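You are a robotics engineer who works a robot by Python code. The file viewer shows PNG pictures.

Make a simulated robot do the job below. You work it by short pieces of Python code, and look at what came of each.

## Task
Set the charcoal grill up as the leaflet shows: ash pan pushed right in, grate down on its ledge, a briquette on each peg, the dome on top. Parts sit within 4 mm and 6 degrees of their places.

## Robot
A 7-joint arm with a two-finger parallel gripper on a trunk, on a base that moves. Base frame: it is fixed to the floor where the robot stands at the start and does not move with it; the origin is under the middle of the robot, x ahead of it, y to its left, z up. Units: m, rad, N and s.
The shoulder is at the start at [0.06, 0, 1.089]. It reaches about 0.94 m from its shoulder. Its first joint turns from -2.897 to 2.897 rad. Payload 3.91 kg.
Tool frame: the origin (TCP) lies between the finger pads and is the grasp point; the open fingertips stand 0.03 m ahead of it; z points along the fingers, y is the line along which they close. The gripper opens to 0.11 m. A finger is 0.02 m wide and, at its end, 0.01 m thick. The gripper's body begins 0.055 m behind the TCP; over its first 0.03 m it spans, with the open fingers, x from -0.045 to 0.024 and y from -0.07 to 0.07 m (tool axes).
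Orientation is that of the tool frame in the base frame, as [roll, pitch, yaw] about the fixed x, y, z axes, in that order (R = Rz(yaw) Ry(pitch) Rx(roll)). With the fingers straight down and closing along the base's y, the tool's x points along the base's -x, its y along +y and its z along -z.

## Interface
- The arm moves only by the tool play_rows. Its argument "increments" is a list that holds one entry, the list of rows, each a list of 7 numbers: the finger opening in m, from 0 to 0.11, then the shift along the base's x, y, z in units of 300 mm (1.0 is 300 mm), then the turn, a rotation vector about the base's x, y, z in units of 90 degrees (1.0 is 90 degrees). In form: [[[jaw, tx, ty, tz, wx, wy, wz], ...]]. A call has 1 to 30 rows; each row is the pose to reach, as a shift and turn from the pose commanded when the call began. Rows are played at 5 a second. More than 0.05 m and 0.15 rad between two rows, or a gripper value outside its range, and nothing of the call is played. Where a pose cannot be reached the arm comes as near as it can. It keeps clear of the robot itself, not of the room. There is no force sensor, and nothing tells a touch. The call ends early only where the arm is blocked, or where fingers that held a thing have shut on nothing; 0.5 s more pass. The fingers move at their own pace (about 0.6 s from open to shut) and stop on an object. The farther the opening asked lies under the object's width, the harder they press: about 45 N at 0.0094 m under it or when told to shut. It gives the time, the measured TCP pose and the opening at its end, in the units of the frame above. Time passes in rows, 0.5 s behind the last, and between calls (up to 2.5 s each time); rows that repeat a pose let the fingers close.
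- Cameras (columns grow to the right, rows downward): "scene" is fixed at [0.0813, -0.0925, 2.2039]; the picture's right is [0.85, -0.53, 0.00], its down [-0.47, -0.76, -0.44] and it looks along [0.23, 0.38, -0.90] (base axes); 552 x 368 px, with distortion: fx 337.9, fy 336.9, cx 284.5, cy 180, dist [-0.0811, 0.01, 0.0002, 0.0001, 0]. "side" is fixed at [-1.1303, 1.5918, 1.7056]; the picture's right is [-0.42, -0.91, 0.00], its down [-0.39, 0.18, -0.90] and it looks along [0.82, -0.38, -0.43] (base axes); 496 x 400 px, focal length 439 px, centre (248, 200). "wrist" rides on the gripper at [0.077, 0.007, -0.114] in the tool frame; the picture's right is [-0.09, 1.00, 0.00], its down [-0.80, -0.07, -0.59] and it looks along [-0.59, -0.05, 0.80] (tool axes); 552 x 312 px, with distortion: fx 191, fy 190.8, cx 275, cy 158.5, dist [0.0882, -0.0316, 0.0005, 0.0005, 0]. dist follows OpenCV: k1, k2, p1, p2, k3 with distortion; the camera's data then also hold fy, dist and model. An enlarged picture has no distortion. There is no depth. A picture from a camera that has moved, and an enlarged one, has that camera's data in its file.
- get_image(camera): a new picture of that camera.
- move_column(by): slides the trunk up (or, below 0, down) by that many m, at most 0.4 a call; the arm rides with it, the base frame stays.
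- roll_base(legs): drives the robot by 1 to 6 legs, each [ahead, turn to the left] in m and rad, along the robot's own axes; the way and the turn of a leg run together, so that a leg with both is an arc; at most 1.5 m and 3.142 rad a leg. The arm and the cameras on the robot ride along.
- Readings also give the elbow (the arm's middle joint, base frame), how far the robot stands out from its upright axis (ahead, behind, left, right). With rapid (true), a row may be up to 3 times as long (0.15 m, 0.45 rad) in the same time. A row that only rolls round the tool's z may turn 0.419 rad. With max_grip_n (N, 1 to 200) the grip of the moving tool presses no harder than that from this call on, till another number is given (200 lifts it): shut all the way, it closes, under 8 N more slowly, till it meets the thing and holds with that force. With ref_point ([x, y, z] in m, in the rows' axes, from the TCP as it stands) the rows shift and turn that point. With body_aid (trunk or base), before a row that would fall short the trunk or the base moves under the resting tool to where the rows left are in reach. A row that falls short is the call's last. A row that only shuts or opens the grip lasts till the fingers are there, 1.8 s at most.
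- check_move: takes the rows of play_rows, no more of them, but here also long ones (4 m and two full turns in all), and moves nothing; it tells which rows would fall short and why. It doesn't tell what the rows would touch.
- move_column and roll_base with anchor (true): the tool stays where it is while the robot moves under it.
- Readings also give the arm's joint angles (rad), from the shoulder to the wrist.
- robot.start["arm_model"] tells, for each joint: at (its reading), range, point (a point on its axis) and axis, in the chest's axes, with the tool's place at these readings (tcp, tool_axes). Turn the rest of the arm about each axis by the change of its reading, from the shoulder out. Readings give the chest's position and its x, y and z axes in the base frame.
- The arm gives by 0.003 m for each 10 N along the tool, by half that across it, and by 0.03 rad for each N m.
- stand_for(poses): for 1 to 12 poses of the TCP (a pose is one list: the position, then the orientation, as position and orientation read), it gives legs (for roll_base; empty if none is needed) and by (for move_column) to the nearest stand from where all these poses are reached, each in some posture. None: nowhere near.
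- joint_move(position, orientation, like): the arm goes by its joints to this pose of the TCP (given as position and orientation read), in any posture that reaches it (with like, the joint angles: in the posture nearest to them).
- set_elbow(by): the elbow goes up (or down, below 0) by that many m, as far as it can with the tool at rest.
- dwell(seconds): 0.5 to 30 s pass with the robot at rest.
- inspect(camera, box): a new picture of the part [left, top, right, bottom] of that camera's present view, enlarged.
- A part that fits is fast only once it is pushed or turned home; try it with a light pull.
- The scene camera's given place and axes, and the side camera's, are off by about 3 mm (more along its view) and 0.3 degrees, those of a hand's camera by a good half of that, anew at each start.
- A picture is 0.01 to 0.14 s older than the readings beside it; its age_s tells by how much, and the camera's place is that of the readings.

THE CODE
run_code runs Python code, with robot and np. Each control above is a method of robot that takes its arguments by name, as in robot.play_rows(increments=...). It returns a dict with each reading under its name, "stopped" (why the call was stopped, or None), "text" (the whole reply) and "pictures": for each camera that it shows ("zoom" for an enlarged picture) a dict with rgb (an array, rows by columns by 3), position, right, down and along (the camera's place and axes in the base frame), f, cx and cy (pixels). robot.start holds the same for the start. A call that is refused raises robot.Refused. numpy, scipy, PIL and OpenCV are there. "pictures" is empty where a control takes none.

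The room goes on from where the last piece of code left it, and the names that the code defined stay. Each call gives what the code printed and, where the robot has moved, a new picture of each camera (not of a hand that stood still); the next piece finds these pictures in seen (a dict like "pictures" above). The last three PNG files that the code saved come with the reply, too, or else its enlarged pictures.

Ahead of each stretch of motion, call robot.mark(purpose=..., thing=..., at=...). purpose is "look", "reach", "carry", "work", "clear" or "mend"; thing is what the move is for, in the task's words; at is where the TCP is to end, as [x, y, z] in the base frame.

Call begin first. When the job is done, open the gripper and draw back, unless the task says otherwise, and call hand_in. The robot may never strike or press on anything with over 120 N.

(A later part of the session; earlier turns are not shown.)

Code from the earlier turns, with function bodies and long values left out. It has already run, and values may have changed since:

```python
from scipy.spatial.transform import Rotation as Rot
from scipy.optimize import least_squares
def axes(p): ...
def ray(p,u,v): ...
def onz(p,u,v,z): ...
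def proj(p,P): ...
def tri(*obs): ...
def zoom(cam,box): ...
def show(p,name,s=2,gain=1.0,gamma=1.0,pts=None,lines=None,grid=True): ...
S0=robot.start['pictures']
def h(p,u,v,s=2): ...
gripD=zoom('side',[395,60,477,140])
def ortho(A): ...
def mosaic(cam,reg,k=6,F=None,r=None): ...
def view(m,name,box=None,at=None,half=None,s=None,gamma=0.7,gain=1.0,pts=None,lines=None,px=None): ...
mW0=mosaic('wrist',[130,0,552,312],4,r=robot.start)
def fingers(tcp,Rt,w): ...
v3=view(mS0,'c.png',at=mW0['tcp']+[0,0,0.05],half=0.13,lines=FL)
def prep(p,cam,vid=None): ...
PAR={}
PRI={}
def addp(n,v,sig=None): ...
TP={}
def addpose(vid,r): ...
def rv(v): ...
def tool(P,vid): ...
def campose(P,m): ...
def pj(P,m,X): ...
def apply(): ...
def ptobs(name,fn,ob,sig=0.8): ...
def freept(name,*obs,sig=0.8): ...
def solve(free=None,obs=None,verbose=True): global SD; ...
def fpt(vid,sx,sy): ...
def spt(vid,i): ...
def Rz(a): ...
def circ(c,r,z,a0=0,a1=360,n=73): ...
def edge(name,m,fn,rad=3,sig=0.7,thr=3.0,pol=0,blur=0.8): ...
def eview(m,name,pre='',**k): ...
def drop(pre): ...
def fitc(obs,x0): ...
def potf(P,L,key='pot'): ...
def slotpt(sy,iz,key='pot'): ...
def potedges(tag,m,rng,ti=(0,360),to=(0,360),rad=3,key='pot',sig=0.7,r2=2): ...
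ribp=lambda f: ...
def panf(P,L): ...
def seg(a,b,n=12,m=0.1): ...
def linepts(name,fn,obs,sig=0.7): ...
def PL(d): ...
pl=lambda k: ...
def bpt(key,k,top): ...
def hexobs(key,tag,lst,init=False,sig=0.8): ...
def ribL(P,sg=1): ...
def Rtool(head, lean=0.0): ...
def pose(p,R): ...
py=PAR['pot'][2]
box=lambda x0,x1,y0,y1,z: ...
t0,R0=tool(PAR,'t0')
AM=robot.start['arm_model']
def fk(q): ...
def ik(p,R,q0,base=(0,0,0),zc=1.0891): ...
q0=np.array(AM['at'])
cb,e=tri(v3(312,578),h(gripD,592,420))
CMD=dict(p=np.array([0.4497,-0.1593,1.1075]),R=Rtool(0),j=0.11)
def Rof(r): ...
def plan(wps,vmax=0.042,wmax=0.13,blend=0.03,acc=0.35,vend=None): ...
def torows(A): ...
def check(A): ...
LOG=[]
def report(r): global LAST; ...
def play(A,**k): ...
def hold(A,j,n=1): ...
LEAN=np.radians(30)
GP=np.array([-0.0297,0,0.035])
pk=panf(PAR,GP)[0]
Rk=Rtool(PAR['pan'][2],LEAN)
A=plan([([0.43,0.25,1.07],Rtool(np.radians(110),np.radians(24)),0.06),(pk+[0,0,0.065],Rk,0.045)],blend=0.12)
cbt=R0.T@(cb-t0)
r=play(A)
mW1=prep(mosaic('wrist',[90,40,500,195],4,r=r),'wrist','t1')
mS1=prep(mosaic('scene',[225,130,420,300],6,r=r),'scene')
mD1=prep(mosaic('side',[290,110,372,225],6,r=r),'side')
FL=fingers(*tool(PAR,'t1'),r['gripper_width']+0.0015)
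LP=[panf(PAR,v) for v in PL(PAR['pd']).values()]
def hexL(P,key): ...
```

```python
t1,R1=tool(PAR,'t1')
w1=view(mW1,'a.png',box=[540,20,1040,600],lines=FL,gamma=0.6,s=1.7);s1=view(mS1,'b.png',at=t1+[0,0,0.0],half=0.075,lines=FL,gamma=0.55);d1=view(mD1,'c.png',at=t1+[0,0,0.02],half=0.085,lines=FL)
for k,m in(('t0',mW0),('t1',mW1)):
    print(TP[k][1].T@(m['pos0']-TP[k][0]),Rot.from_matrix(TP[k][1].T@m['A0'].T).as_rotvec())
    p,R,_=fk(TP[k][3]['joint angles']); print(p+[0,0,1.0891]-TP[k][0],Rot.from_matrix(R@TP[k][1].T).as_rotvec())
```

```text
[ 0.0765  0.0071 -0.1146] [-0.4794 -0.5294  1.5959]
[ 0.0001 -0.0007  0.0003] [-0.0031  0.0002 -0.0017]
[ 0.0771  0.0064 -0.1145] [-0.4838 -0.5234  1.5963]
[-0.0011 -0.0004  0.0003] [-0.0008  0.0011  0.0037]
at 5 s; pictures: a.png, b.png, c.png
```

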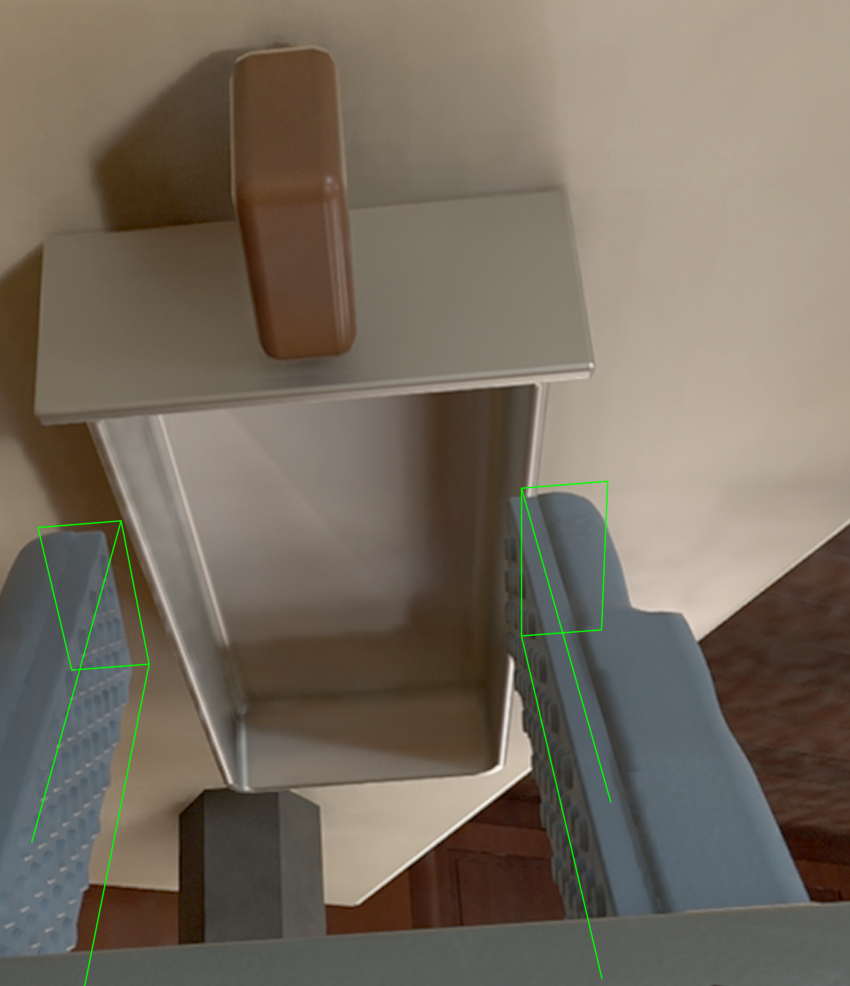

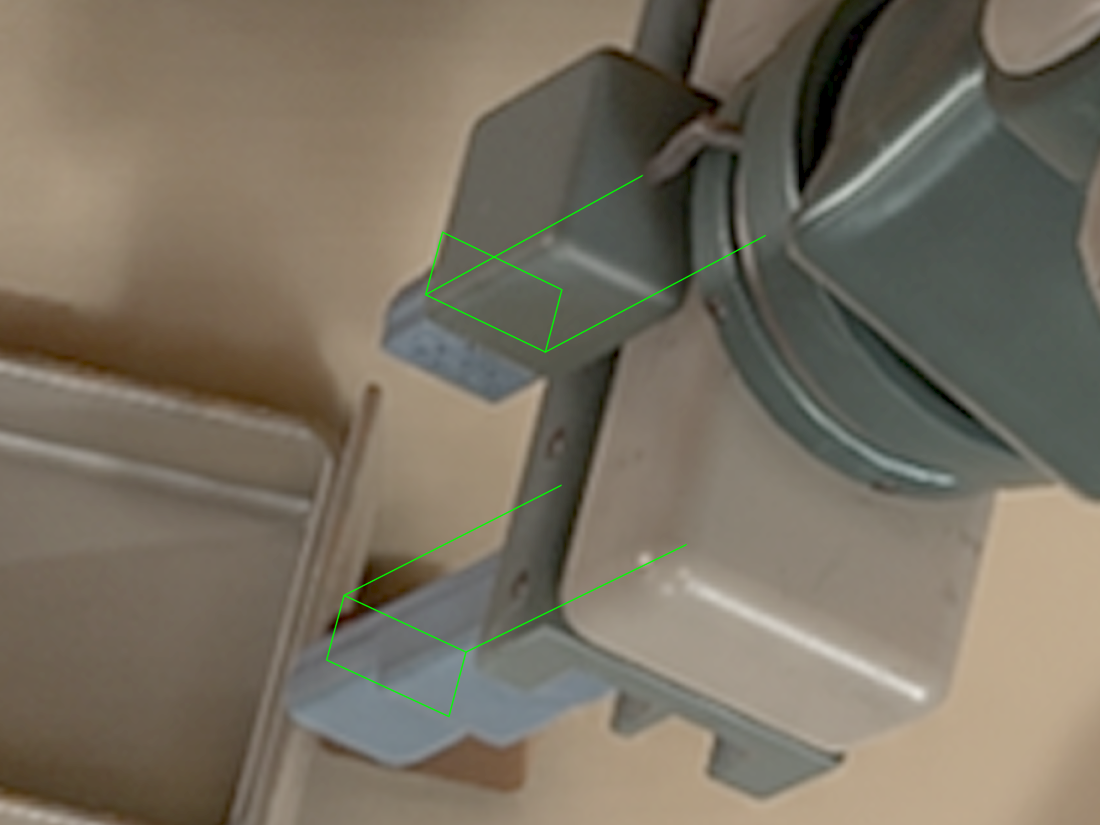

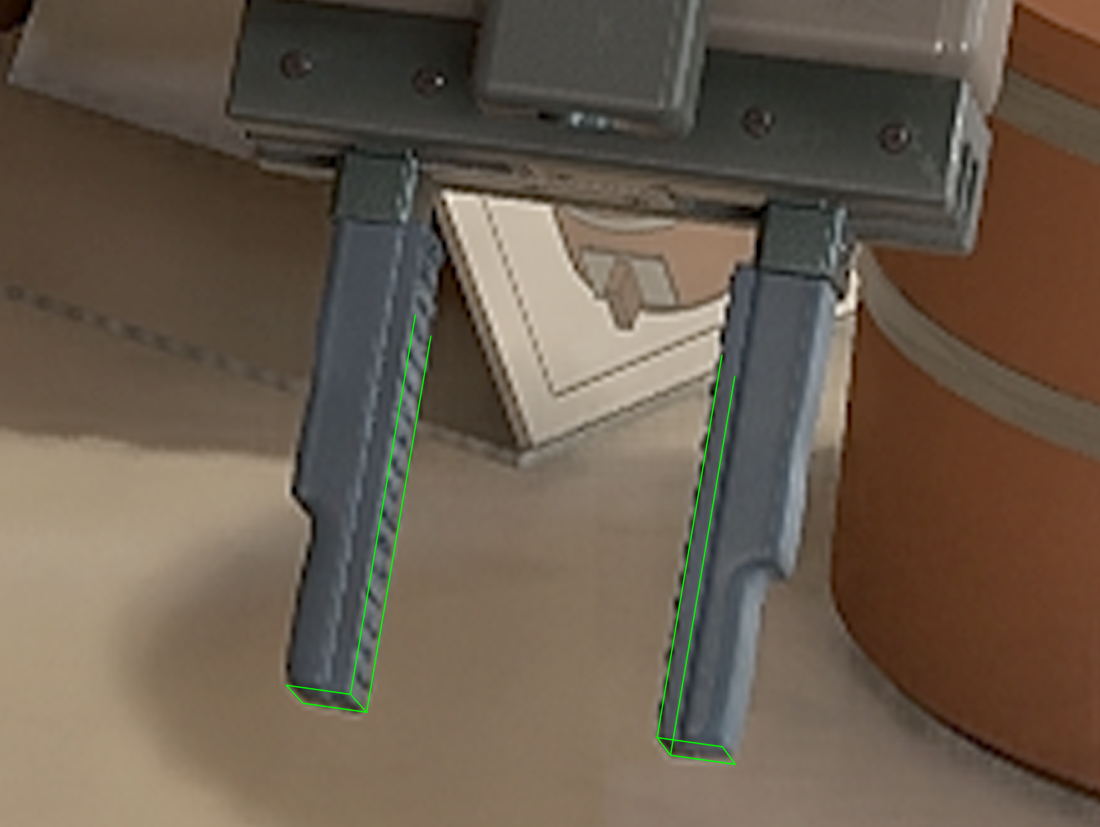

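```python
Rt0=ortho(np.array(AM['tool_axes']).T); MA=Rt0.T@mW0['A0'].T; MP=Rt0.T@(mW0['pos0']-(np.array(AM['tcp'])+[0,0,1.089]))
def toolcam(p):
    A=p['A0'] if 'A0' in p else ortho(axes(p)); pos=p['pos0'] if 'pos0' in p else np.array(p['position'])
    R=A.T@MA.T; return pos-R@MP,R
for k,m in(('t0',mW0),('t1',mW1)):
    p,R,_=fk(TP[k][3]['joint angles']); a,b=toolcam(m); print(k,'fk-cam',p+[0,0,1.089]-a,Rot.from_matrix(R@b.T).as_rotvec(),'read-cam',TP[k][0]-a,Rot.from_matrix(TP[k][1]@b.T).as_rotvec())
print('cmd-cam',CMD['p']-a,Rot.from_matrix(CMD['R']@b.T).as_rotvec())
def addpose(vid,r,m):
    a,b=toolcam(m); TP[vid]=(a,b,r['gripper_width'],r); addp(vid,np.zeros(6),[.0003]*3+[.0008]*3)
addpose('t0',robot.start,mW0);addpose('t1',r,mW1)
ptobs('f11',fpt('t1',1,1),w1(511,498),1.5);ptobs('f12',fpt('t1',1,-1),w1(104,532),1.5);ptobs('f13',fpt('t1',-1,-1),w1(131,668),1.5)
ptobs('f14',fpt('t1',-1,-1),s1(384,346));ptobs('f15',fpt('t1',1,-1),s1(494,402));ptobs('f16',fpt('t1',1,-1),d1(364,709));ptobs('f17',fpt('t1',-1,1),d1(659,737))
addp('scr2',[0.],[0.001])
def spt2(vid,i):
    def f(P):
        t,R=tool(P,vid); a=P['scr']; return t+R@np.array([-a[0]+P['scr2'][0],[a[1],a[2],-a[2],-a[1]][i],a[3]])
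    return f
for i,q in enumerate([(895,137),(758,121),(429,80),(296,64)]): ptobs(f'scr1d{i}',spt2('t1',i),d1(*q),0.6)
for i,q in enumerate([(520,585),(556,442)]): ptobs(f'scr1s{i}',spt2('t1',i),s1(*q),0.6)
for k,os_ in dict(topR=[w1(88,425),w1(150,595),w1(217,770)],topL=[w1(549,390),w1(537,480),w1(510,740)],topE=[w1(260,792),w1(480,776)],pBout=[w1(80,234),w1(540,191)],pTin=[w1(60,423),w1(570,380)],pRout=[w1(42,260),w1(35,400)],pLout=[w1(569,205),w1(593,355)],hEL=[w1(341,100),w1(347,170)],hER=[w1(231,90),w1(232,180)],hTL=[w1(355,310)],hTR=[w1(255,325)]).items(): linepts('panW'+k,pl(k),os_,0.8)
drop('B2v1')
solve()
for n in('scene','side','wrist','t0','t1','zt','pot','c_ti','c_led','slot','pan','pd','fing','scr','scr2','bd','B1','B2','knob'): print(n,PAR[n],SD[n])
FL=fingers(*tool(PAR,'t1'),r['gripper_width']+0.0015);LP=[panf(PAR,v) for v in PL(PAR['pd']).values()]
view(mW1,'a.png',box=[540,20,1040,600],lines=FL+LP+hexL(PAR,'B1'),gamma=0.6,s=1.7)
gs=view(mS1,'b.png',at=[0.594,-0.095,0.83],half=0.11,gamma=0.55)
gw=view(mW1,'c.png',box=[0,0,500,640],gamma=0.55)
```

```text
t0 fk-cam [ 0.0001 -0.0003 -0.0001] [-0.0003 -0.0008 -0.001 ] read-cam [ 0.      0.0004 -0.0003] [ 0.0028 -0.001   0.0007]
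t1 fk-cam [-0.0017 -0.0001  0.0005] [0.0021 0.0007 0.001 ] read-cam [-0.0007  0.0003  0.0002] [ 0.0029 -0.0004 -0.0027]
cmd-cam [-0.0014  0.0003  0.0003] [0.0019 0.003  0.0007]
rms 0.36 {'panShTL': 2.4, 'panWhEL': 1.4}
scene [ 0.0021 -0.0016 -0.0033  0.0041  0.0035  0.0023] [0.0016 0.0017 0.0011 0.0011 0.0011 0.0009]
side [-0.0019 -0.001   0.0015 -0.0004  0.0009  0.0013] [0.0019 0.0018 0.0026 0.0009 0.001  0.0007]
wrist [ 0.0014 -0.0011  0.0007  0.0023  0.0013  0.0005] [0.0001 0.0003 0.0004 0.0012 0.001  0.0009]
t0 [ 0.0001  0.      0.0001  0.0002 -0.0001 -0.0001] [0.0003 0.0003 0.0003 0.0007 0.0008 0.0007]
t1 [-0.0002 -0.     -0.0001 -0.0003 -0.0001  0.0001] [0.0003 0.0003 0.0003 0.0008 0.0008 0.0008]
zt [0.8203] [0.0005]
pot [0.5071 0.1471 0.2878] [0.0003 0.0003 0.0019]
c_ti [0.0808 0.9495] [0.0001 0.0005]
c_led [0.0777 0.058  0.8747] [0.0003 0.01   0.0008]
slot [0.0356 0.8333 0.8618 0.1051] [0.0002 0.0006 0.0006 0.0002]
pan [0.3997 0.4273 2.3459] [0.0004 0.0004 0.0016]
pd [0.1535 0.0349 0.0268 0.0396 0.033  0.0032 0.0315 0.0069 0.0067 0.0286] [0.0005 0.0001 0.0004 0.0001 0.0004 0.0004 0.0005 0.0001 0.0011 0.0006]
fing [0.0557 0.03   0.0094] [0.0001 0.0003 0.0001]
scr [ 0.0229  0.0459  0.0252 -0.064 ] [0.0003 0.0002 0.0001 0.0004]
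scr2 [-0.0002] [0.0005]
bd [0.0225 0.0514 0.006 ] [0.0001 0.0004 0.3162]
B1 [0.2651 0.6209 0.7604] [0.0005 0.0005 0.008 ]
B2 [0.6661 0.4537 0.0936] [0.0005 0.0005 0.0111]
knob [0.5602 0.6087 0.9196] [0.0008 0.0007 0.0008]
at 5 s; pictures: a.png, b.png, c.png
```

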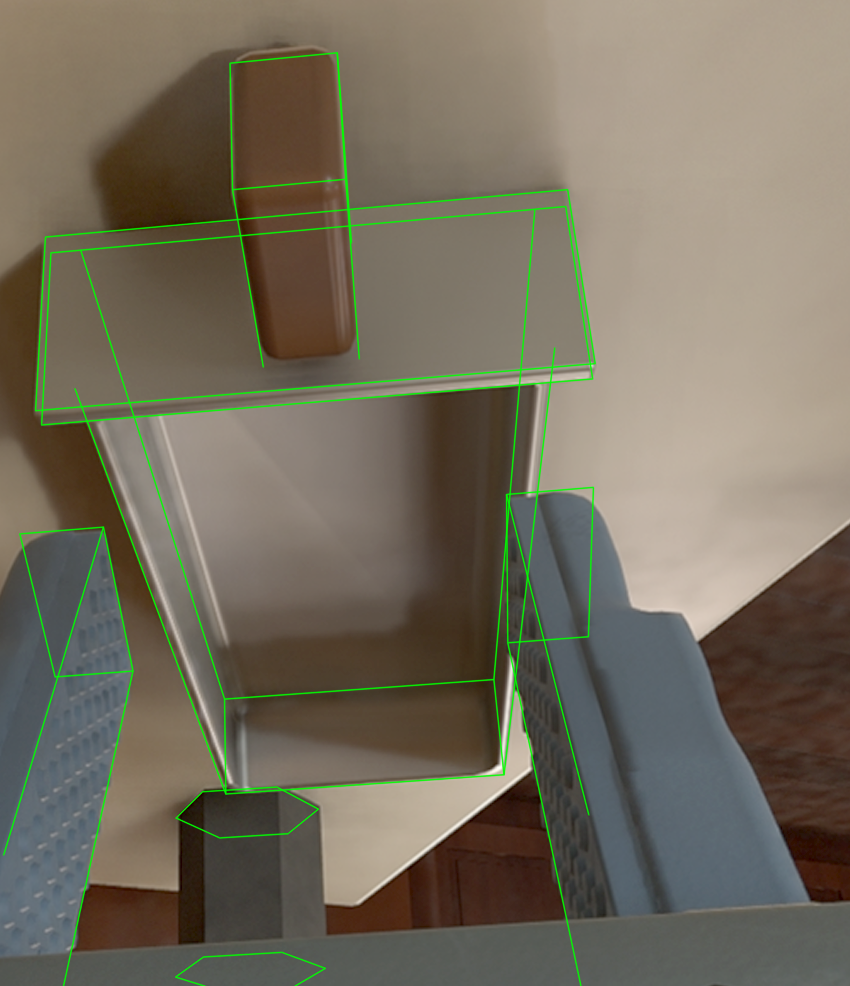

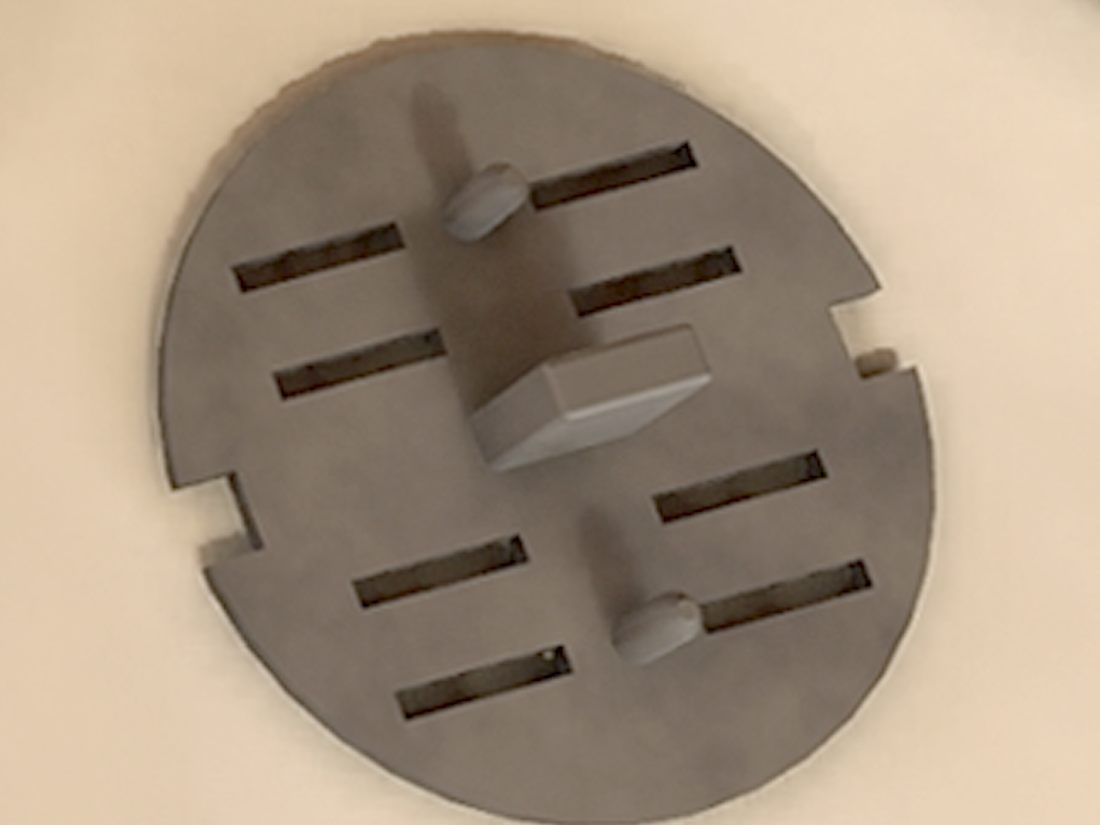

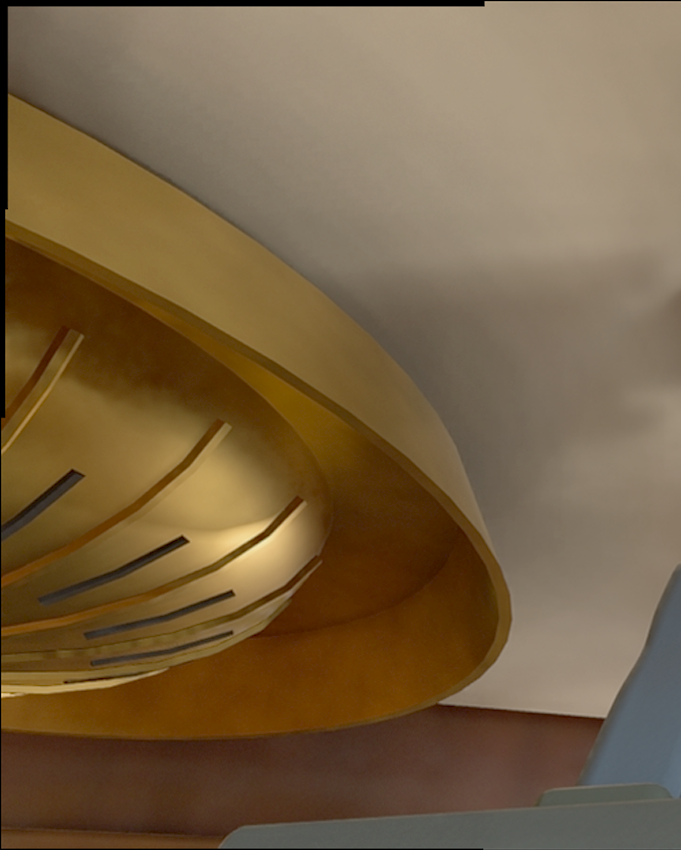

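```python
mW1k=prep(mosaic('wrist',[0,120,138,198],4,r=r),'wrist','t1'); apply()
pk=panf(PAR,GP)[0]+[-0.0008,0.0002,0]; Rk=Rtool(PAR['pan'][2],LEAN)
A=plan([(pk,Rk,0.032)],vmax=0.02,acc=0.15)
A=hold(A,0.032);A=hold(A,0.0)
robot.mark(purpose='reach',thing='ash pan',at=[float(x) for x in pk])
r=play(A)
def snap(vid,r,reg=[200,95,340,190],k=4):
    m=mosaic('wrist',reg,k,r=r); addpose(vid,r,m); prep(m,'wrist',vid); apply()
    a,b=TP[vid][:2]; print(vid,'true-cmd mm',(a-CMD['p'])*1000,'mrad',Rot.from_matrix(b@CMD['R'].T).as_rotvec()*1000); return m
def fixed(cam,P,half=None):
    q=proj(S0[cam],np.atleast_2d(P)); m=prep(mosaic(cam,[q[:,0].min()-12,q[:,1].min()-12,q[:,0].max()+12,q[:,1].max()+12],6),cam); apply(); return m
mW2=snap('t2',r)
w2=view(mW2,'a.png',lines=LP,gamma=0.6)
```

```text
t 7.3 stopped None pos [0.4201 0.4063 0.8532] err mm [ 0.3655 -0.0099 -2.1344] rot err mrad [0.7498 2.6652 1.4465] w 0.0136 q [-0.332, 0.946, 0.464, 1.663, 0.234, 0.681, -1.904] chest [-0.0011, 0.0002, 1.0892]
t2 true-cmd mm [ 0.5363 -1.1906 -0.7128] mrad [-1.4396 -0.534   1.0489]
at 7 s; pictures: scene, wrist, side, a.png
```

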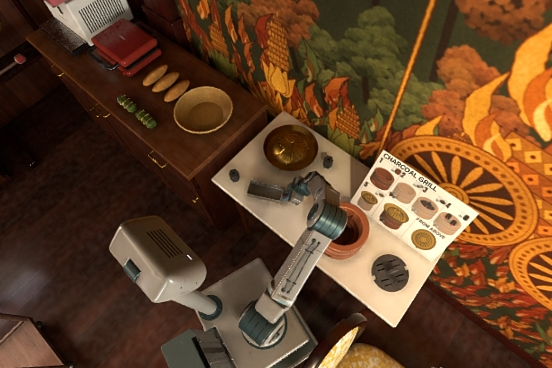

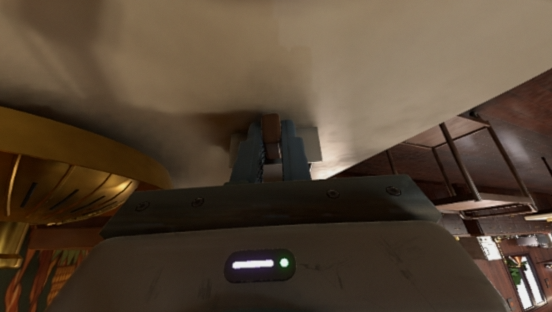

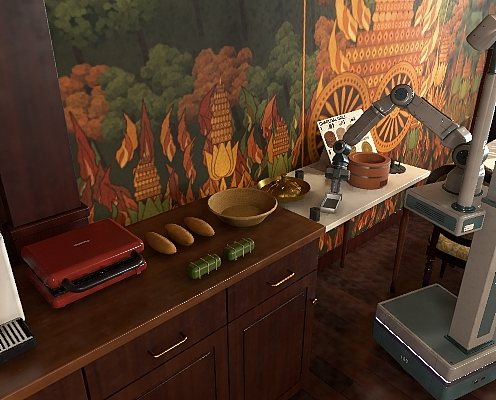

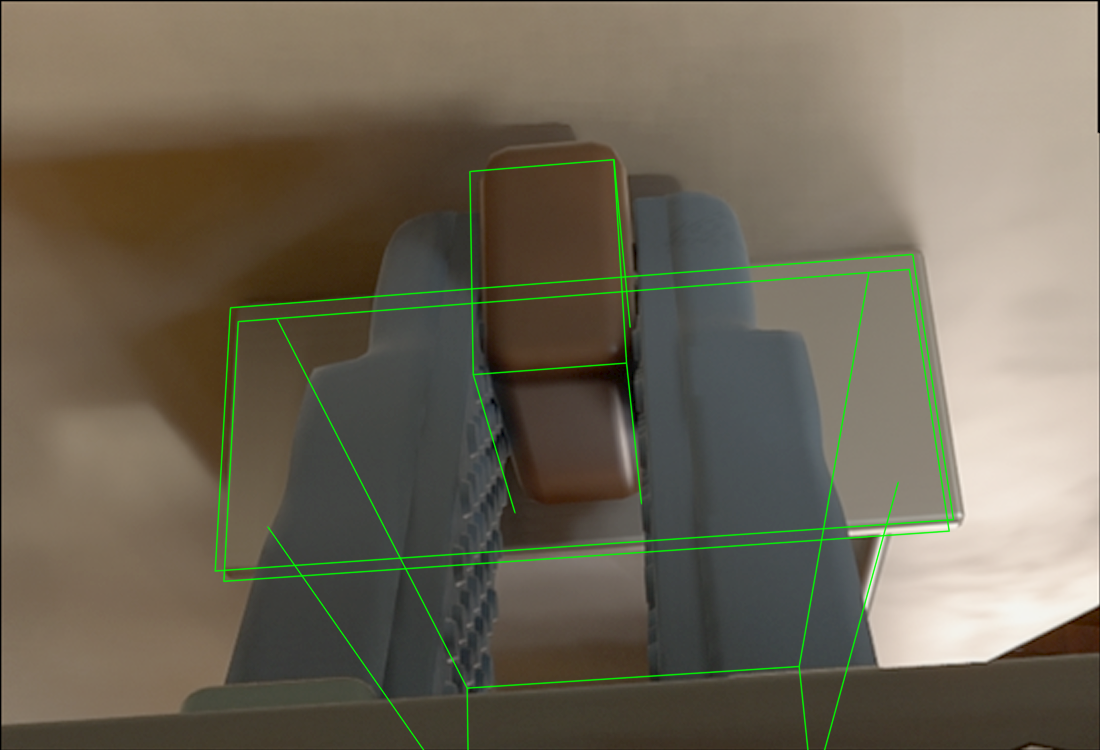

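```python
py=PAR['pot'][2]
pin=potf(PAR,GP+[-0.105,0,0.834])[0]
robot.mark(purpose='carry',thing='ash pan',at=[float(x) for x in pin])
r=play(plan([(CMD['p']+[0,0,0.09],None,None)],vmax=0.025,acc=0.2))
ta=toolcam(r['pictures']['wrist']) if 'wrist' in r['pictures'] else None
print(r['pictures'].keys(), ta[0]-CMD['p'] if ta else None)
r=robot.roll_base(legs=[[-0.27,0.0]]); print(r['text'])
LAST=r
mW3=snap('t3',r)
w3=view(mW3,'a.png',gamma=0.6)
```

```text
clock: 9.1
position: [0.4198, 0.4052, 0.9455]
orientation: [3.14, 0.526, -0.795]
gripper_width: 0.0
joint angles: [-0.305, 0.775, 0.503, 1.672, 0.243, 0.826, -1.831]
elbow: [0.332, 0.1064, 1.3394]
joints allow a turn about the tool's z of: [5.411, -2.094]
trunk travel left (down, up): [-0.535, 0.075]
robot x, y, heading: [0.0024, -0.0021, -0.001]
stands out: [0.554, 0.25, 0.441, 0.258]
chest position: [-0.0012, 0.0001, 1.0892]
chest axes: [[1.0, 0.0, 0.0], [0.0, 1.0, -0.0002], [0.0, 0.0002, 1.0]]
stopped in row 7: the held thing left the tool; the commanded pose is now the measured one
t 9.1 stopped stopped in row 7: the held thing left the tool; the commanded pose is now the measured one pos [0.4198 0.4052 0.9455] err mm [0. 0. 0.] rot err mrad [0. 0. 0.] w 0.0 q [-0.305, 0.775, 0.503, 1.672, 0.243, 0.826, -1.831] chest [-0.0012, 0.0001, 1.0892]
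dict_keys([]) None
clock: 10.8
position: [0.1491, 0.4057, 0.9475]
orientation: [-3.139, 0.522, -0.793]
gripper_width: 0.0
joint angles: [-0.305, 0.775, 0.503, 1.672, 0.243, 0.824, -1.831]
elbow: [0.0595, 0.1021, 1.3372]
trunk travel left (down, up): [-0.535, 0.075]
robot x, y, heading: [-0.2673, 0.0037, 0.003]
stands out: [0.551, 0.25, 0.441, 0.258]
chest position: [-0.2695, -0.0006, 1.0897]
chest axes: [[1.0, -0.0012, 0.0018], [0.0012, 1.0, -0.0002], [-0.0018, 0.0002, 1.0]]
t3 true-cmd mm [-270.7999    0.8856    0.7647] mrad [-3.0359 -6.6227 -0.6205]
at 11 s; pictures: scene, wrist, side, a.png
```

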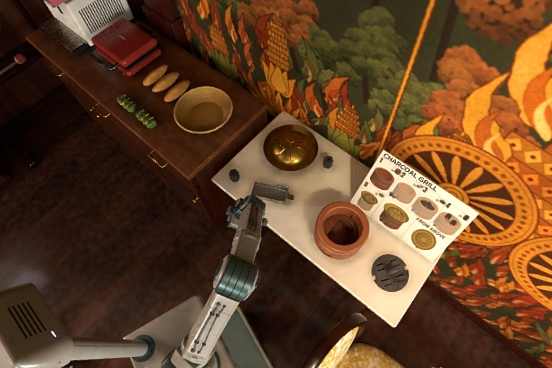

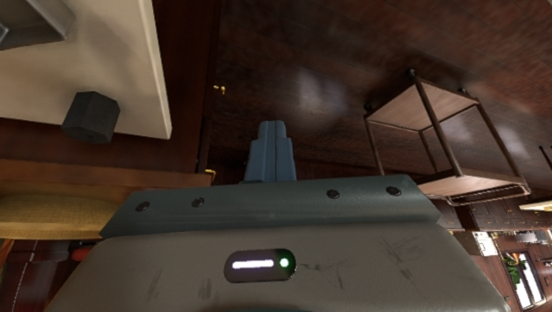

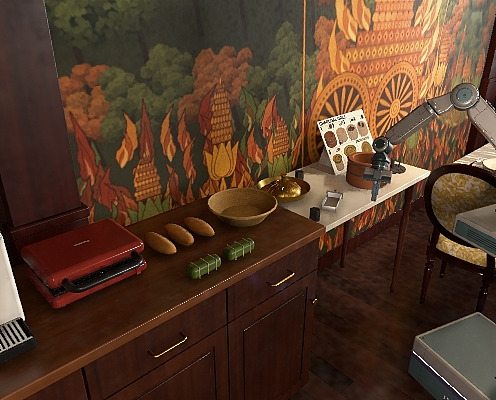

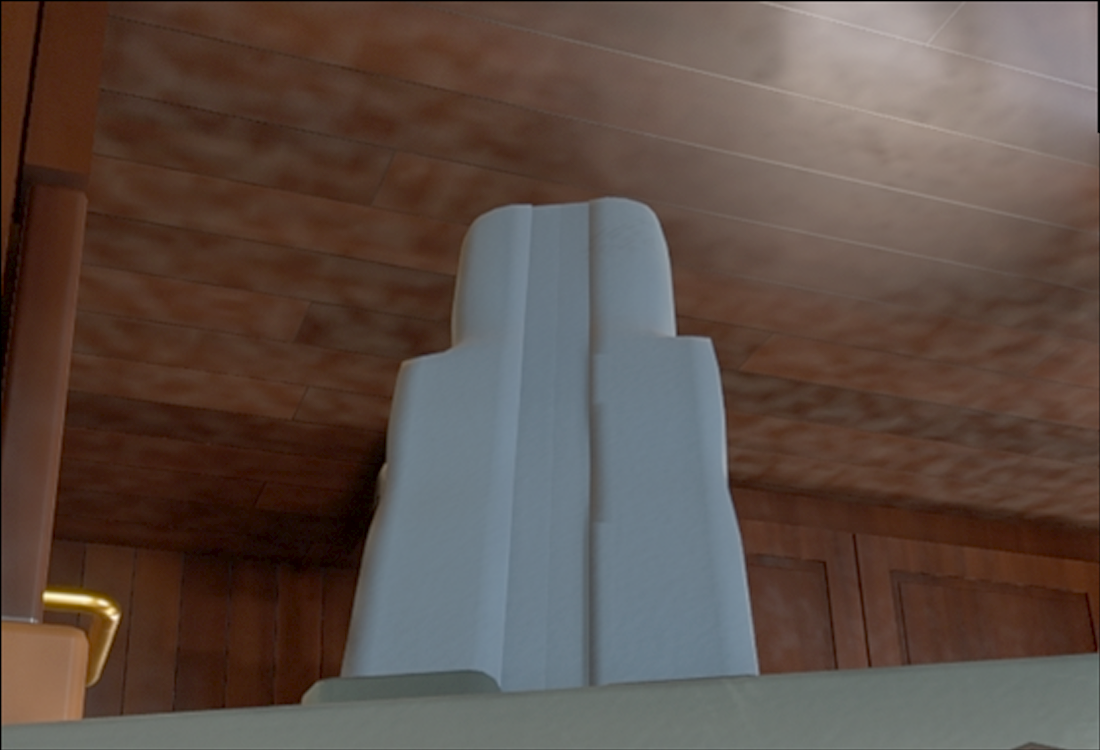

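```python
CMD.update(p=TP['t3'][0].copy(),R=TP['t3'][1].copy(),j=0.0)
mW3b=prep(mosaic('wrist',[0,0,190,150],4,r=r),'wrist','t3')
mS3=fixed('scene',[[0.25,0.62,0.82],[0.45,0.37,0.82],[0.3,0.45,0.82]]); mD3=fixed('side',[[0.25,0.62,0.82],[0.45,0.37,0.85]])
s3_=view(mS3,'a.png',at=[0.36,0.46,0.84],half=0.125,gamma=0.6,lines=LP[:3]+LP[6:7]);d3_=view(mD3,'b.png',at=[0.36,0.46,0.83],half=0.09,lines=LP[:3]+LP[6:7]);w3_=view(mW3b,'c.png',lines=hexL(PAR,'B1'),gamma=0.5)
```

```text
at 11 s; pictures: a.png, b.png, c.png
```

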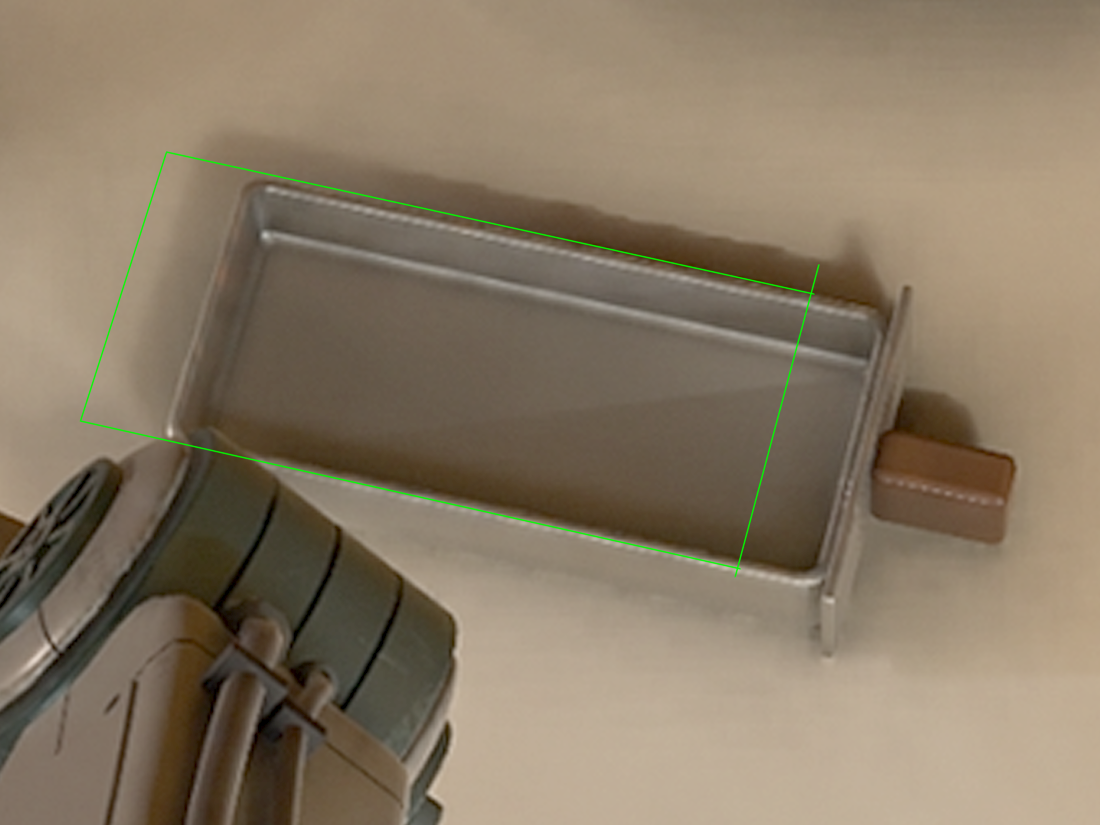

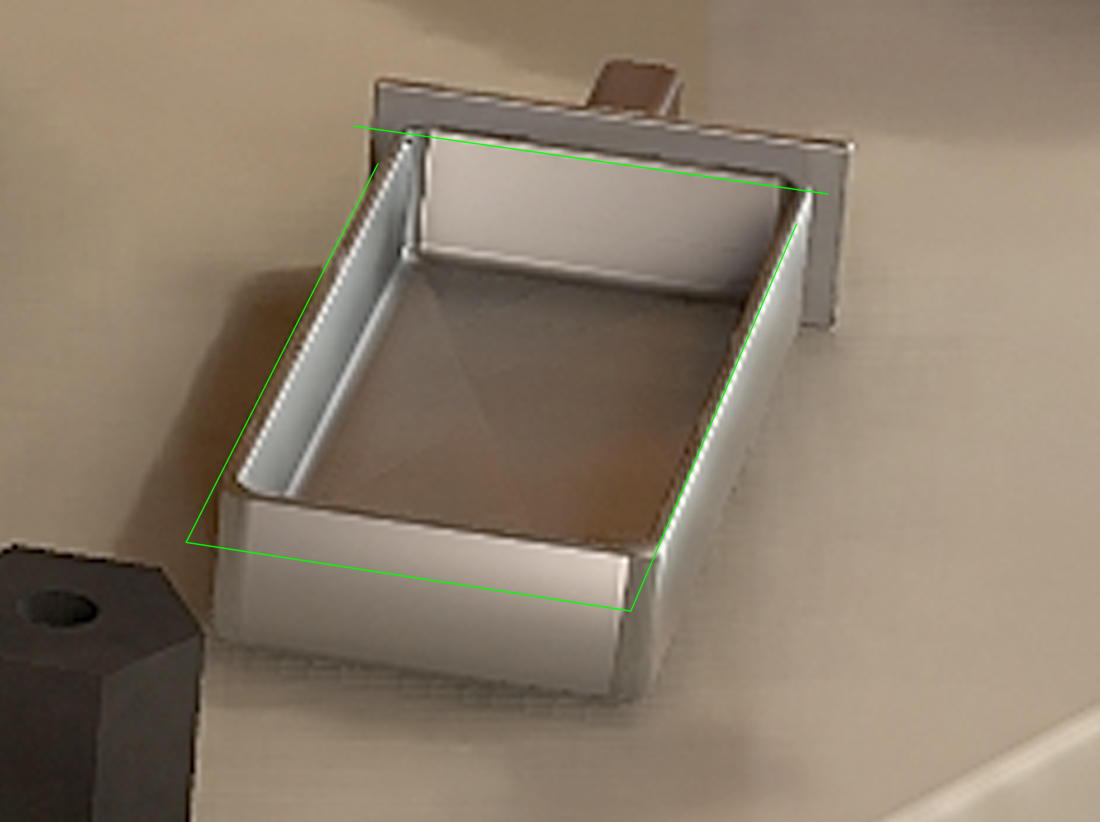

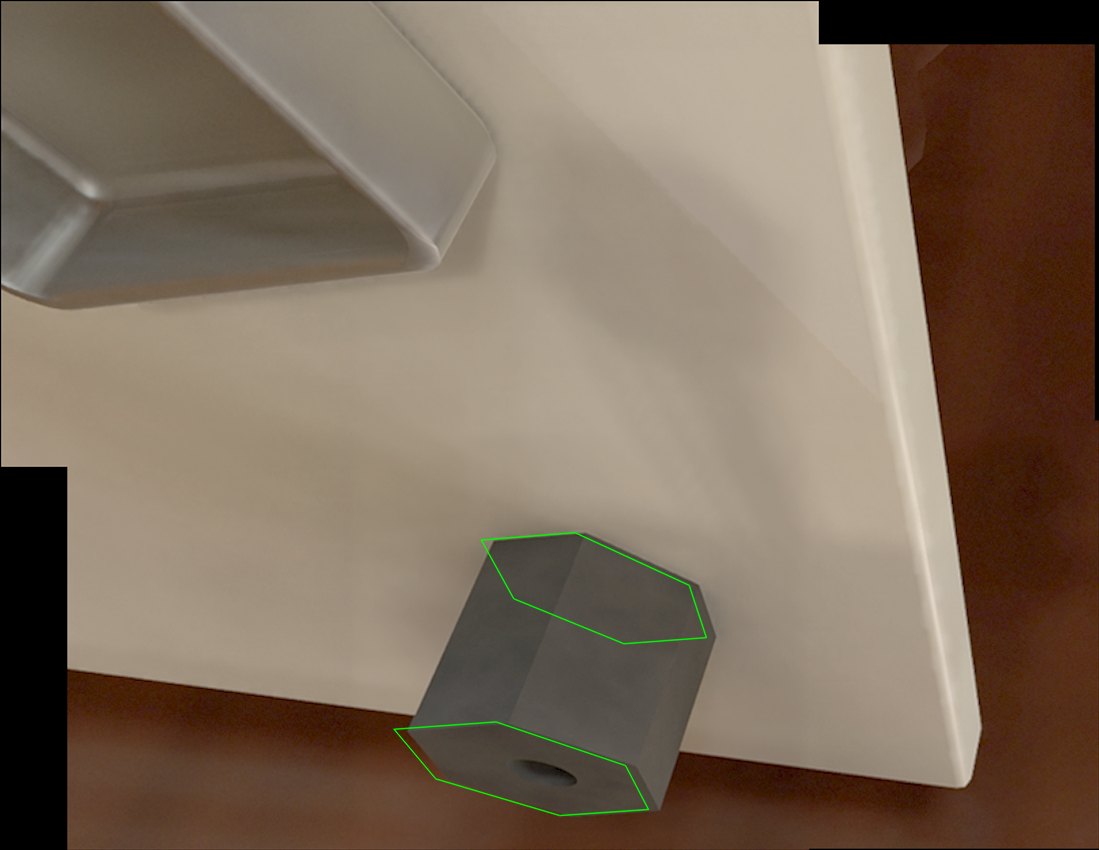

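```python
hexobs('B1','w3',[(w3_(*q),1) for q in[(407,731),(508,722),(637,765),(660,810)]]+[(w3_(*q),0) for q in[(493,541),(587,533),(699,585),(716,636)]],sig=1.2)
ptobs('B1w3c',bpt('B1',None,1),w3_(546,772),1.0)
hexobs('B1','w1',[(w1(*q),0) for q in[(178,815),(321,806)]],sig=1.0)
addp('pan2',PAR['pan']+[0.014,-0.014,0])
def panf(P,L,key='pan'): return np.atleast_2d(L)@Rz(P[key][2]).T+[P[key][0],P[key][1],P['zt'][0]]
pl2=lambda k:(lambda P:panf(P,PL(P['pd'])[k],'pan2'))
for k,os_ in dict(topL=[s3_(350,478),s3_(550,526),s3_(780,579)],topR=[s3_(320,188),s3_(580,243),s3_(830,298)],topE=[s3_(228,240),s3_(180,390)]).items(): linepts('pan2S'+k,pl2(k),os_)
for k,os_ in dict(topR=[d3_(365,200),d3_(240,445)],topL=[d3_(785,260),d3_(680,510)],topE=[d3_(300,507),d3_(580,551)],pTout=[d3_(450,87),d3_(800,134)],pRin=[d3_(372,130)],pLout=[d3_(848,200),d3_(837,310)],pB=[d3_(818,326)],botE=[d3_(300,650),d3_(580,693)]).items(): linepts('pan2D'+k,pl2(k),os_)
for k,os_ in dict(topE=[w3_(120,304),w3_(390,272)],botL=[w3_(385,13),w3_(470,108)],topL=[w3_(200,18),w3_(400,212)]).items(): linepts('pan2W'+k,pl2(k),os_,1.5)
ptobs('pan2Sp1',lambda P:panf(P,[-P['pd'][5]/2,-P['pd'][3],P['pd'][4]],'pan2'),s3_(906,286));ptobs('pan2Sp2',lambda P:panf(P,[-P['pd'][5]/2,P['pd'][3],P['pd'][4]],'pan2'),s3_(827,600));ptobs('pan2Sp3',lambda P:panf(P,[-P['pd'][5]/2,P['pd'][3],0],'pan2'),s3_(828,656))
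for k in TP: PRI[k]=(np.zeros(6),np.array([.0007]*3+[.0015]*3))
solve()
for n in('scene','side','wrist','t0','t1','t3','zt','pot','c_ti','c_led','slot','pan','pan2','pd','bd','B1','B2','knob'): print(n,PAR[n],SD[n])
L,w,hh,pw,ph,pt=PAR['pd'][:6]
for th in(0.002,0.003):
    vb_=(L*2*w+2*(L+2*w)*hh)*th; vp=2*pw*ph*pt; vh=0.031*0.014*0.024
    print('com',[(vb_*L/2-vp*pt/2-vh*k*0.018)/(vb_+vp+vh*k) for k in(0.1,1)])
for ld in(20,25,30):
  ln=np.radians(ld); g=np.array([0.058-0.018*np.sin(ln),0,0.003+0.03*np.cos(ln)+0.01*np.sin(ln)])
  for d in(0.16,0.18):
    print(ld,d,ik(panf(PAR,g,'pan2')[0],Rtool(PAR['pan2'][2],ln),q0,(-d,0,0)),ik(potf(PAR,g+[-.275,0,.834])[0],Rtool(py,ln),q0,(-d,0,0)))
```

```text
rms 0.42 {'panShTL': 2.3, 'panWhEL': 1.4, 'B1w3c': 1.8, 'pan2DbotE': 2.6, 'pan2WbotL': 1.6, 'pan2WtopL': 2.2}
scene [ 0.0016 -0.0018 -0.0046  0.004   0.0033  0.0011] [0.0017 0.0017 0.0015 0.0012 0.0012 0.001 ]
side [-0.0005 -0.     -0.0014 -0.0003  0.0001  0.0009] [0.0021 0.0018 0.0029 0.0009 0.001  0.0008]
wrist [ 0.0015 -0.0012  0.0003  0.0012  0.0007  0.0002] [0.0001 0.0003 0.0004 0.0012 0.001  0.001 ]
t0 [ 0.0002 -0.0001  0.0001  0.0004  0.0006  0.0006] [0.0006 0.0006 0.0005 0.0011 0.0012 0.0011]
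t1 [-0.0007  0.0003 -0.0005 -0.0004  0.0001 -0.    ] [0.0005 0.0005 0.0005 0.0012 0.0012 0.0012]
t3 [ 0.0005 -0.0002  0.0003  0.0004  0.0003 -0.0009] [0.0005 0.0006 0.0005 0.0013 0.0014 0.0013]
zt [0.82] [0.0006]
pot [0.5069 0.1472 0.289 ] [0.0005 0.0005 0.002 ]
c_ti [0.0808 0.9494] [0.0001 0.0006]
c_led [0.0778 0.058  0.8744] [0.0003 0.01   0.0009]
slot [0.0356 0.833  0.8616 0.1052] [0.0002 0.0008 0.0007 0.0003]
pan [0.3992 0.4277 2.3459] [0.0005 0.0006 0.0017]
pan2 [0.4126 0.4134 2.3476] [0.0006 0.0006 0.0025]
pd [0.1536 0.035  0.0267 0.0397 0.0328 0.0033 0.0315 0.0069 0.0066 0.0287] [0.0004 0.0001 0.0002 0.0001 0.0003 0.0004 0.0005 0.0001 0.0011 0.0005]
bd [0.0226 0.0515 0.006 ] [0.0001 0.0002 0.3162]
B1 [0.2641 0.6212 0.7652] [0.0006 0.0007 0.0058]
B2 [0.6657 0.4543 0.0951] [0.0007 0.0007 0.0111]
knob [0.5595 0.6094 0.9194] [0.0009 0.0009 0.0009]
com [np.float64(0.06272553566965301), np.float64(0.05097716781383291)]
com [np.float64(0.06683776927874992), np.float64(0.05770690564804208)]
20 0.16 (array([-0.6495,  1.1078,  0.0038,  1.1004,  0.4062,  1.0176, -1.9265]), np.float64(9.917347860018867e-08)) (array([-0.1875,  0.5344,  0.0067,  2.4091, -0.1936, -0.1523,  0.1012]), np.float64(1.8237598027017368e-07))
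20 0.18 (array([-0.6319,  1.1572,  0.0035,  0.9934,  0.3911,  1.0764, -1.9165]), np.float64(1.1506011475880035e-07)) (array([-0.1733,  0.5544,  0.0104,  2.3485, -0.279 , -0.1129,  0.1759]), np.float64(3.0349652929113543e-07))
25 0.16 (array([-0.6225,  1.1271,  0.0039,  1.0815,  0.4952,  1.06  , -1.9968]), np.float64(1.0086981018022712e-07)) (array([-0.1849,  0.5407,  0.0035,  2.4614, -0.1391, -0.2975,  0.0415]), np.float64(1.156931492704271e-07))
25 0.18 (array([-0.6057,  1.1785,  0.0036,  0.9698,  0.4774,  1.12  , -1.9791]), np.float64(1.1728453080748046e-07)) (array([-0.1731,  0.5579,  0.0043,  2.4016, -0.1786, -0.2557,  0.071 ]), np.float64(1.2271494033262282e-07))
30 0.16 (array([-0.5969,  1.1507,  0.004 ,  1.0585,  0.5779,  1.1086, -2.0585]), np.float64(1.0331843917253555e-07)) (array([-0.1799,  0.5573,  0.0026,  2.5094, -0.1194, -0.449 ,  0.0152]), np.float64(1.2288177578116915e-07))
30 0.18 (array([-0.5808,  1.2043,  0.0037,  0.9415,  0.5583,  1.1694, -2.0336]), np.float64(1.2070420524748645e-07)) (array([-0.1682,  0.5711,  0.0029,  2.4505, -0.1459, -0.4044,  0.0318]), np.float64(1.1499627294925263e-07))
at 11 s; pictures: none, as the robot has not moved
```

```python
GP=np.array([0.0475,0,0.0345]); pk=panf(PAR,GP,'pan2')[0]; Rk=Rtool(PAR['pan2'][2],LEAN)
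robot.mark(purpose='mend',thing='ash pan',at=[float(x) for x in pk])
r=robot.roll_base(legs=[[0.10,0.0]]); print(r['text']); assert r['stopped'] is None
def wcam():
    return toolcam(robot.get_image(camera='wrist')['pictures']['wrist'])
a,b=wcam(); print(a-r['position'],Rot.from_matrix(b@Rof(r).T).as_rotvec())
CMD.update(p=a,R=b)
A=plan([(pk+[-0.03,-0.01,0.075],Rk,0.095),(pk+[0,0,0.04],Rk,0.098)],vmax=0.035,acc=0.25,blend=0.03)
r=play(A)
mW4=snap('t4',r,[180,30,400,190])
w4=view(mW4,'a.png',gamma=0.6,lines=[panf(PAR,v,'pan2') for v in PL(PAR['pd']).values()])
```

```text
clock: 12.2
position: [0.251, 0.4063, 0.9452]
orientation: [3.139, 0.523, -0.795]
gripper_width: 0.0
joint angles: [-0.305, 0.777, 0.503, 1.672, 0.243, 0.826, -1.831]
elbow: [0.1633, 0.1036, 1.3364]
trunk travel left (down, up): [-0.535, 0.075]
robot x, y, heading: [-0.1702, 0.003, -0.004]
stands out: [0.554, 0.25, 0.441, 0.258]
chest position: [-0.1681, -0.0006, 1.0879]
chest axes: [[1.0, -0.0009, -0.0004], [0.0009, 1.0, -0.0002], [0.0004, 0.0002, 1.0]]
[0.0023 0.0006 0.0006] [-0.0008  0.001  -0.0004]
t 14.6 stopped None pos [0.377  0.4464 0.8956] err mm [-2.2855 -0.9136  1.1357] rot err mrad [1.9658 0.0019 2.2101] w 0.0987 q [-0.387, 1.138, 0.433, 1.044, 0.141, 1.103, -1.824] chest [-0.1684, -0.0006, 1.088]
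t4 true-cmd mm [-1.289  -1.1496  0.0762] mrad [1.5577 1.184  2.3131]
at 15 s; pictures: scene, wrist, side, a.png
```

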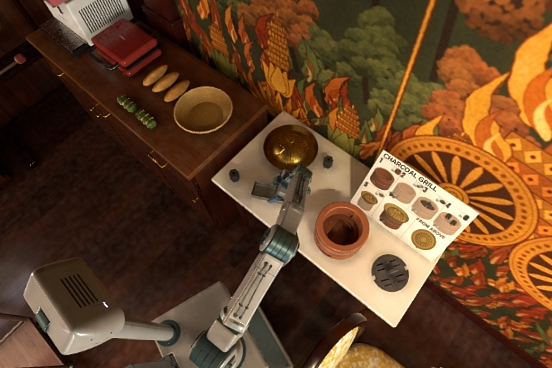

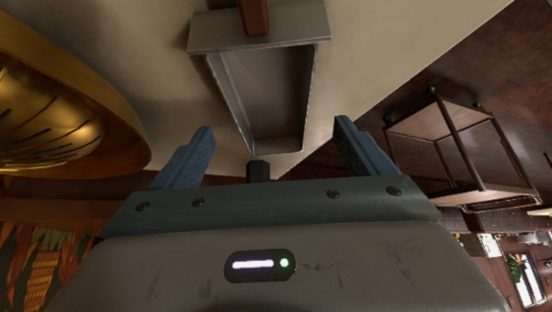

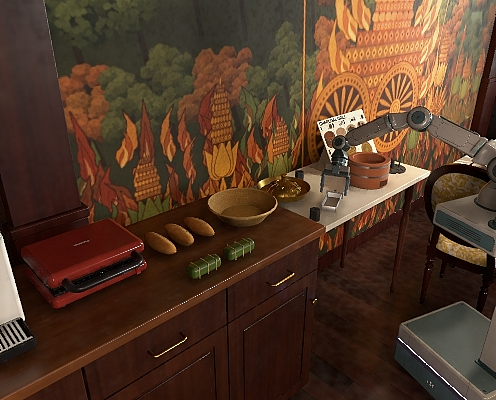

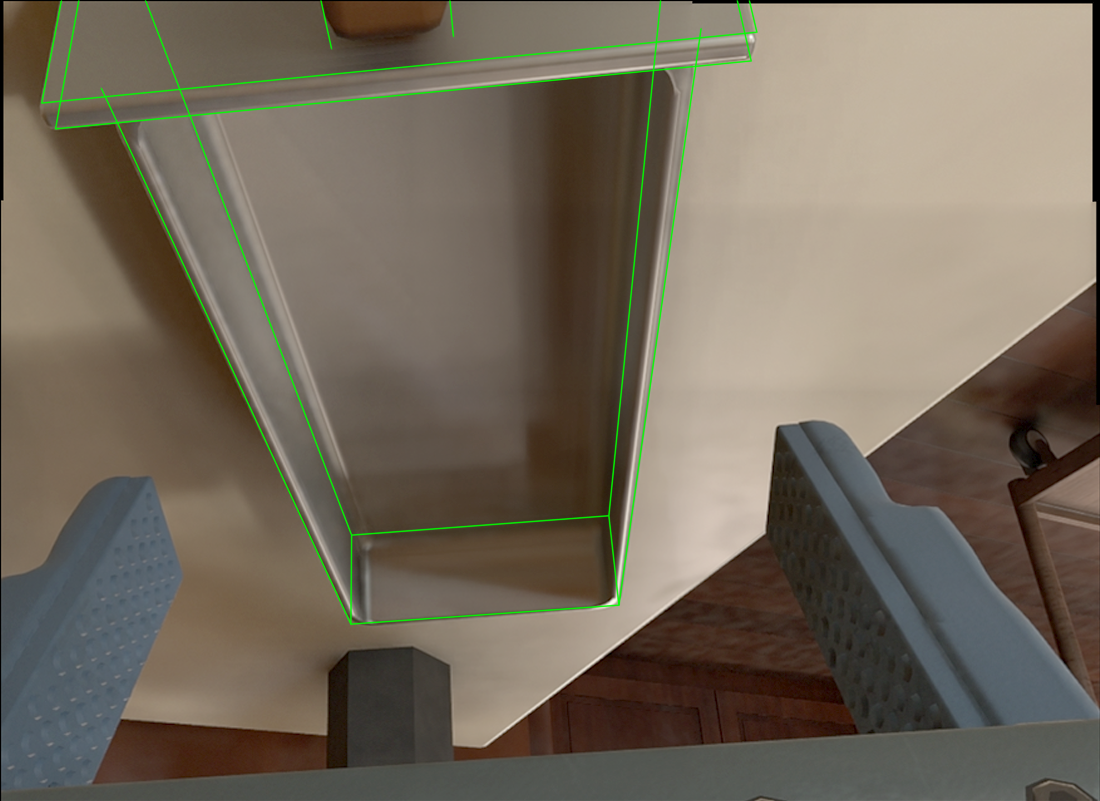

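```python
def resync(vid,k=1.0):
    a,b=TP[vid][:2]; CMD['p']=CMD['p']+k*(a-CMD['p']); CMD['R']=rv(k*Rot.from_matrix(b@CMD['R'].T).as_rotvec())@CMD['R']
resync('t4')
A=plan([(pk,Rk,0.088)],vmax=0.018,acc=0.15);A=hold(A,0.088);A=hold(A,0.0)
r=play(A); assert r['stopped'] is None and 0.06<r['gripper_width']<0.074
mW5=snap('t5',r,[130,20,400,190])
pin=potf(PAR,GP+[-0.177,0,0.834])[0]
robot.mark(purpose='carry',thing='ash pan',at=[float(x) for x in pin])
r=play(plan([(CMD['p']+[0,0,0.03],None,None)],vmax=0.015,acc=0.15))
mW6=snap('t6',r,[130,20,400,190])
LP2=[panf(PAR,v,'pan2') for v in PL(PAR['pd']).values()]
def carry(L,va,vb):
    a,Ra=tool(PAR,va);b,Rb=tool(PAR,vb);return [(np.array(l)-a)@Ra@Rb.T+b for l in L]
w5=view(mW5,'a.png',gamma=0.6,lines=LP2);w6=view(mW6,'b.png',gamma=0.6,lines=carry(LP2,'t5','t6'))
mD6=fixed('side',[[0.3,0.52,0.83],[0.45,0.37,0.9]]);d6=view(mD6,'c.png',at=[0.36,0.46,0.865],half=0.09,lines=carry(LP2,'t5','t6'))
```

```text
t 16.9 stopped None pos [0.3795 0.4464 0.8549] err mm [ 0.2145 -0.9136  0.4357] rot err mrad [-3.0318 -4.9054 -3.7851] w 0.0695 q [-0.396, 1.206, 0.424, 1.021, 0.129, 1.056, -1.836] chest [-0.1684, -0.0006, 1.088]
t5 true-cmd mm [ 0.8956 -0.3903 -0.4554] mrad [-6.4266 -6.0744 -5.6546]
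t 18.2 stopped None pos [0.3785 0.4466 0.8835] err mm [-0.7855 -0.7136 -0.9643] rot err mrad [-3.7457 -5.6056 -3.7844] w 0.0694 q [-0.393, 1.157, 0.431, 1.031, 0.131, 1.089, -1.815] chest [-0.1684, -0.0006, 1.088]
t6 true-cmd mm [ 0.5096  0.7802 -1.0671] mrad [-5.9391 -5.5422 -6.1546]
at 18 s; pictures: scene, wrist, side, a.png, b.png, c.png
```

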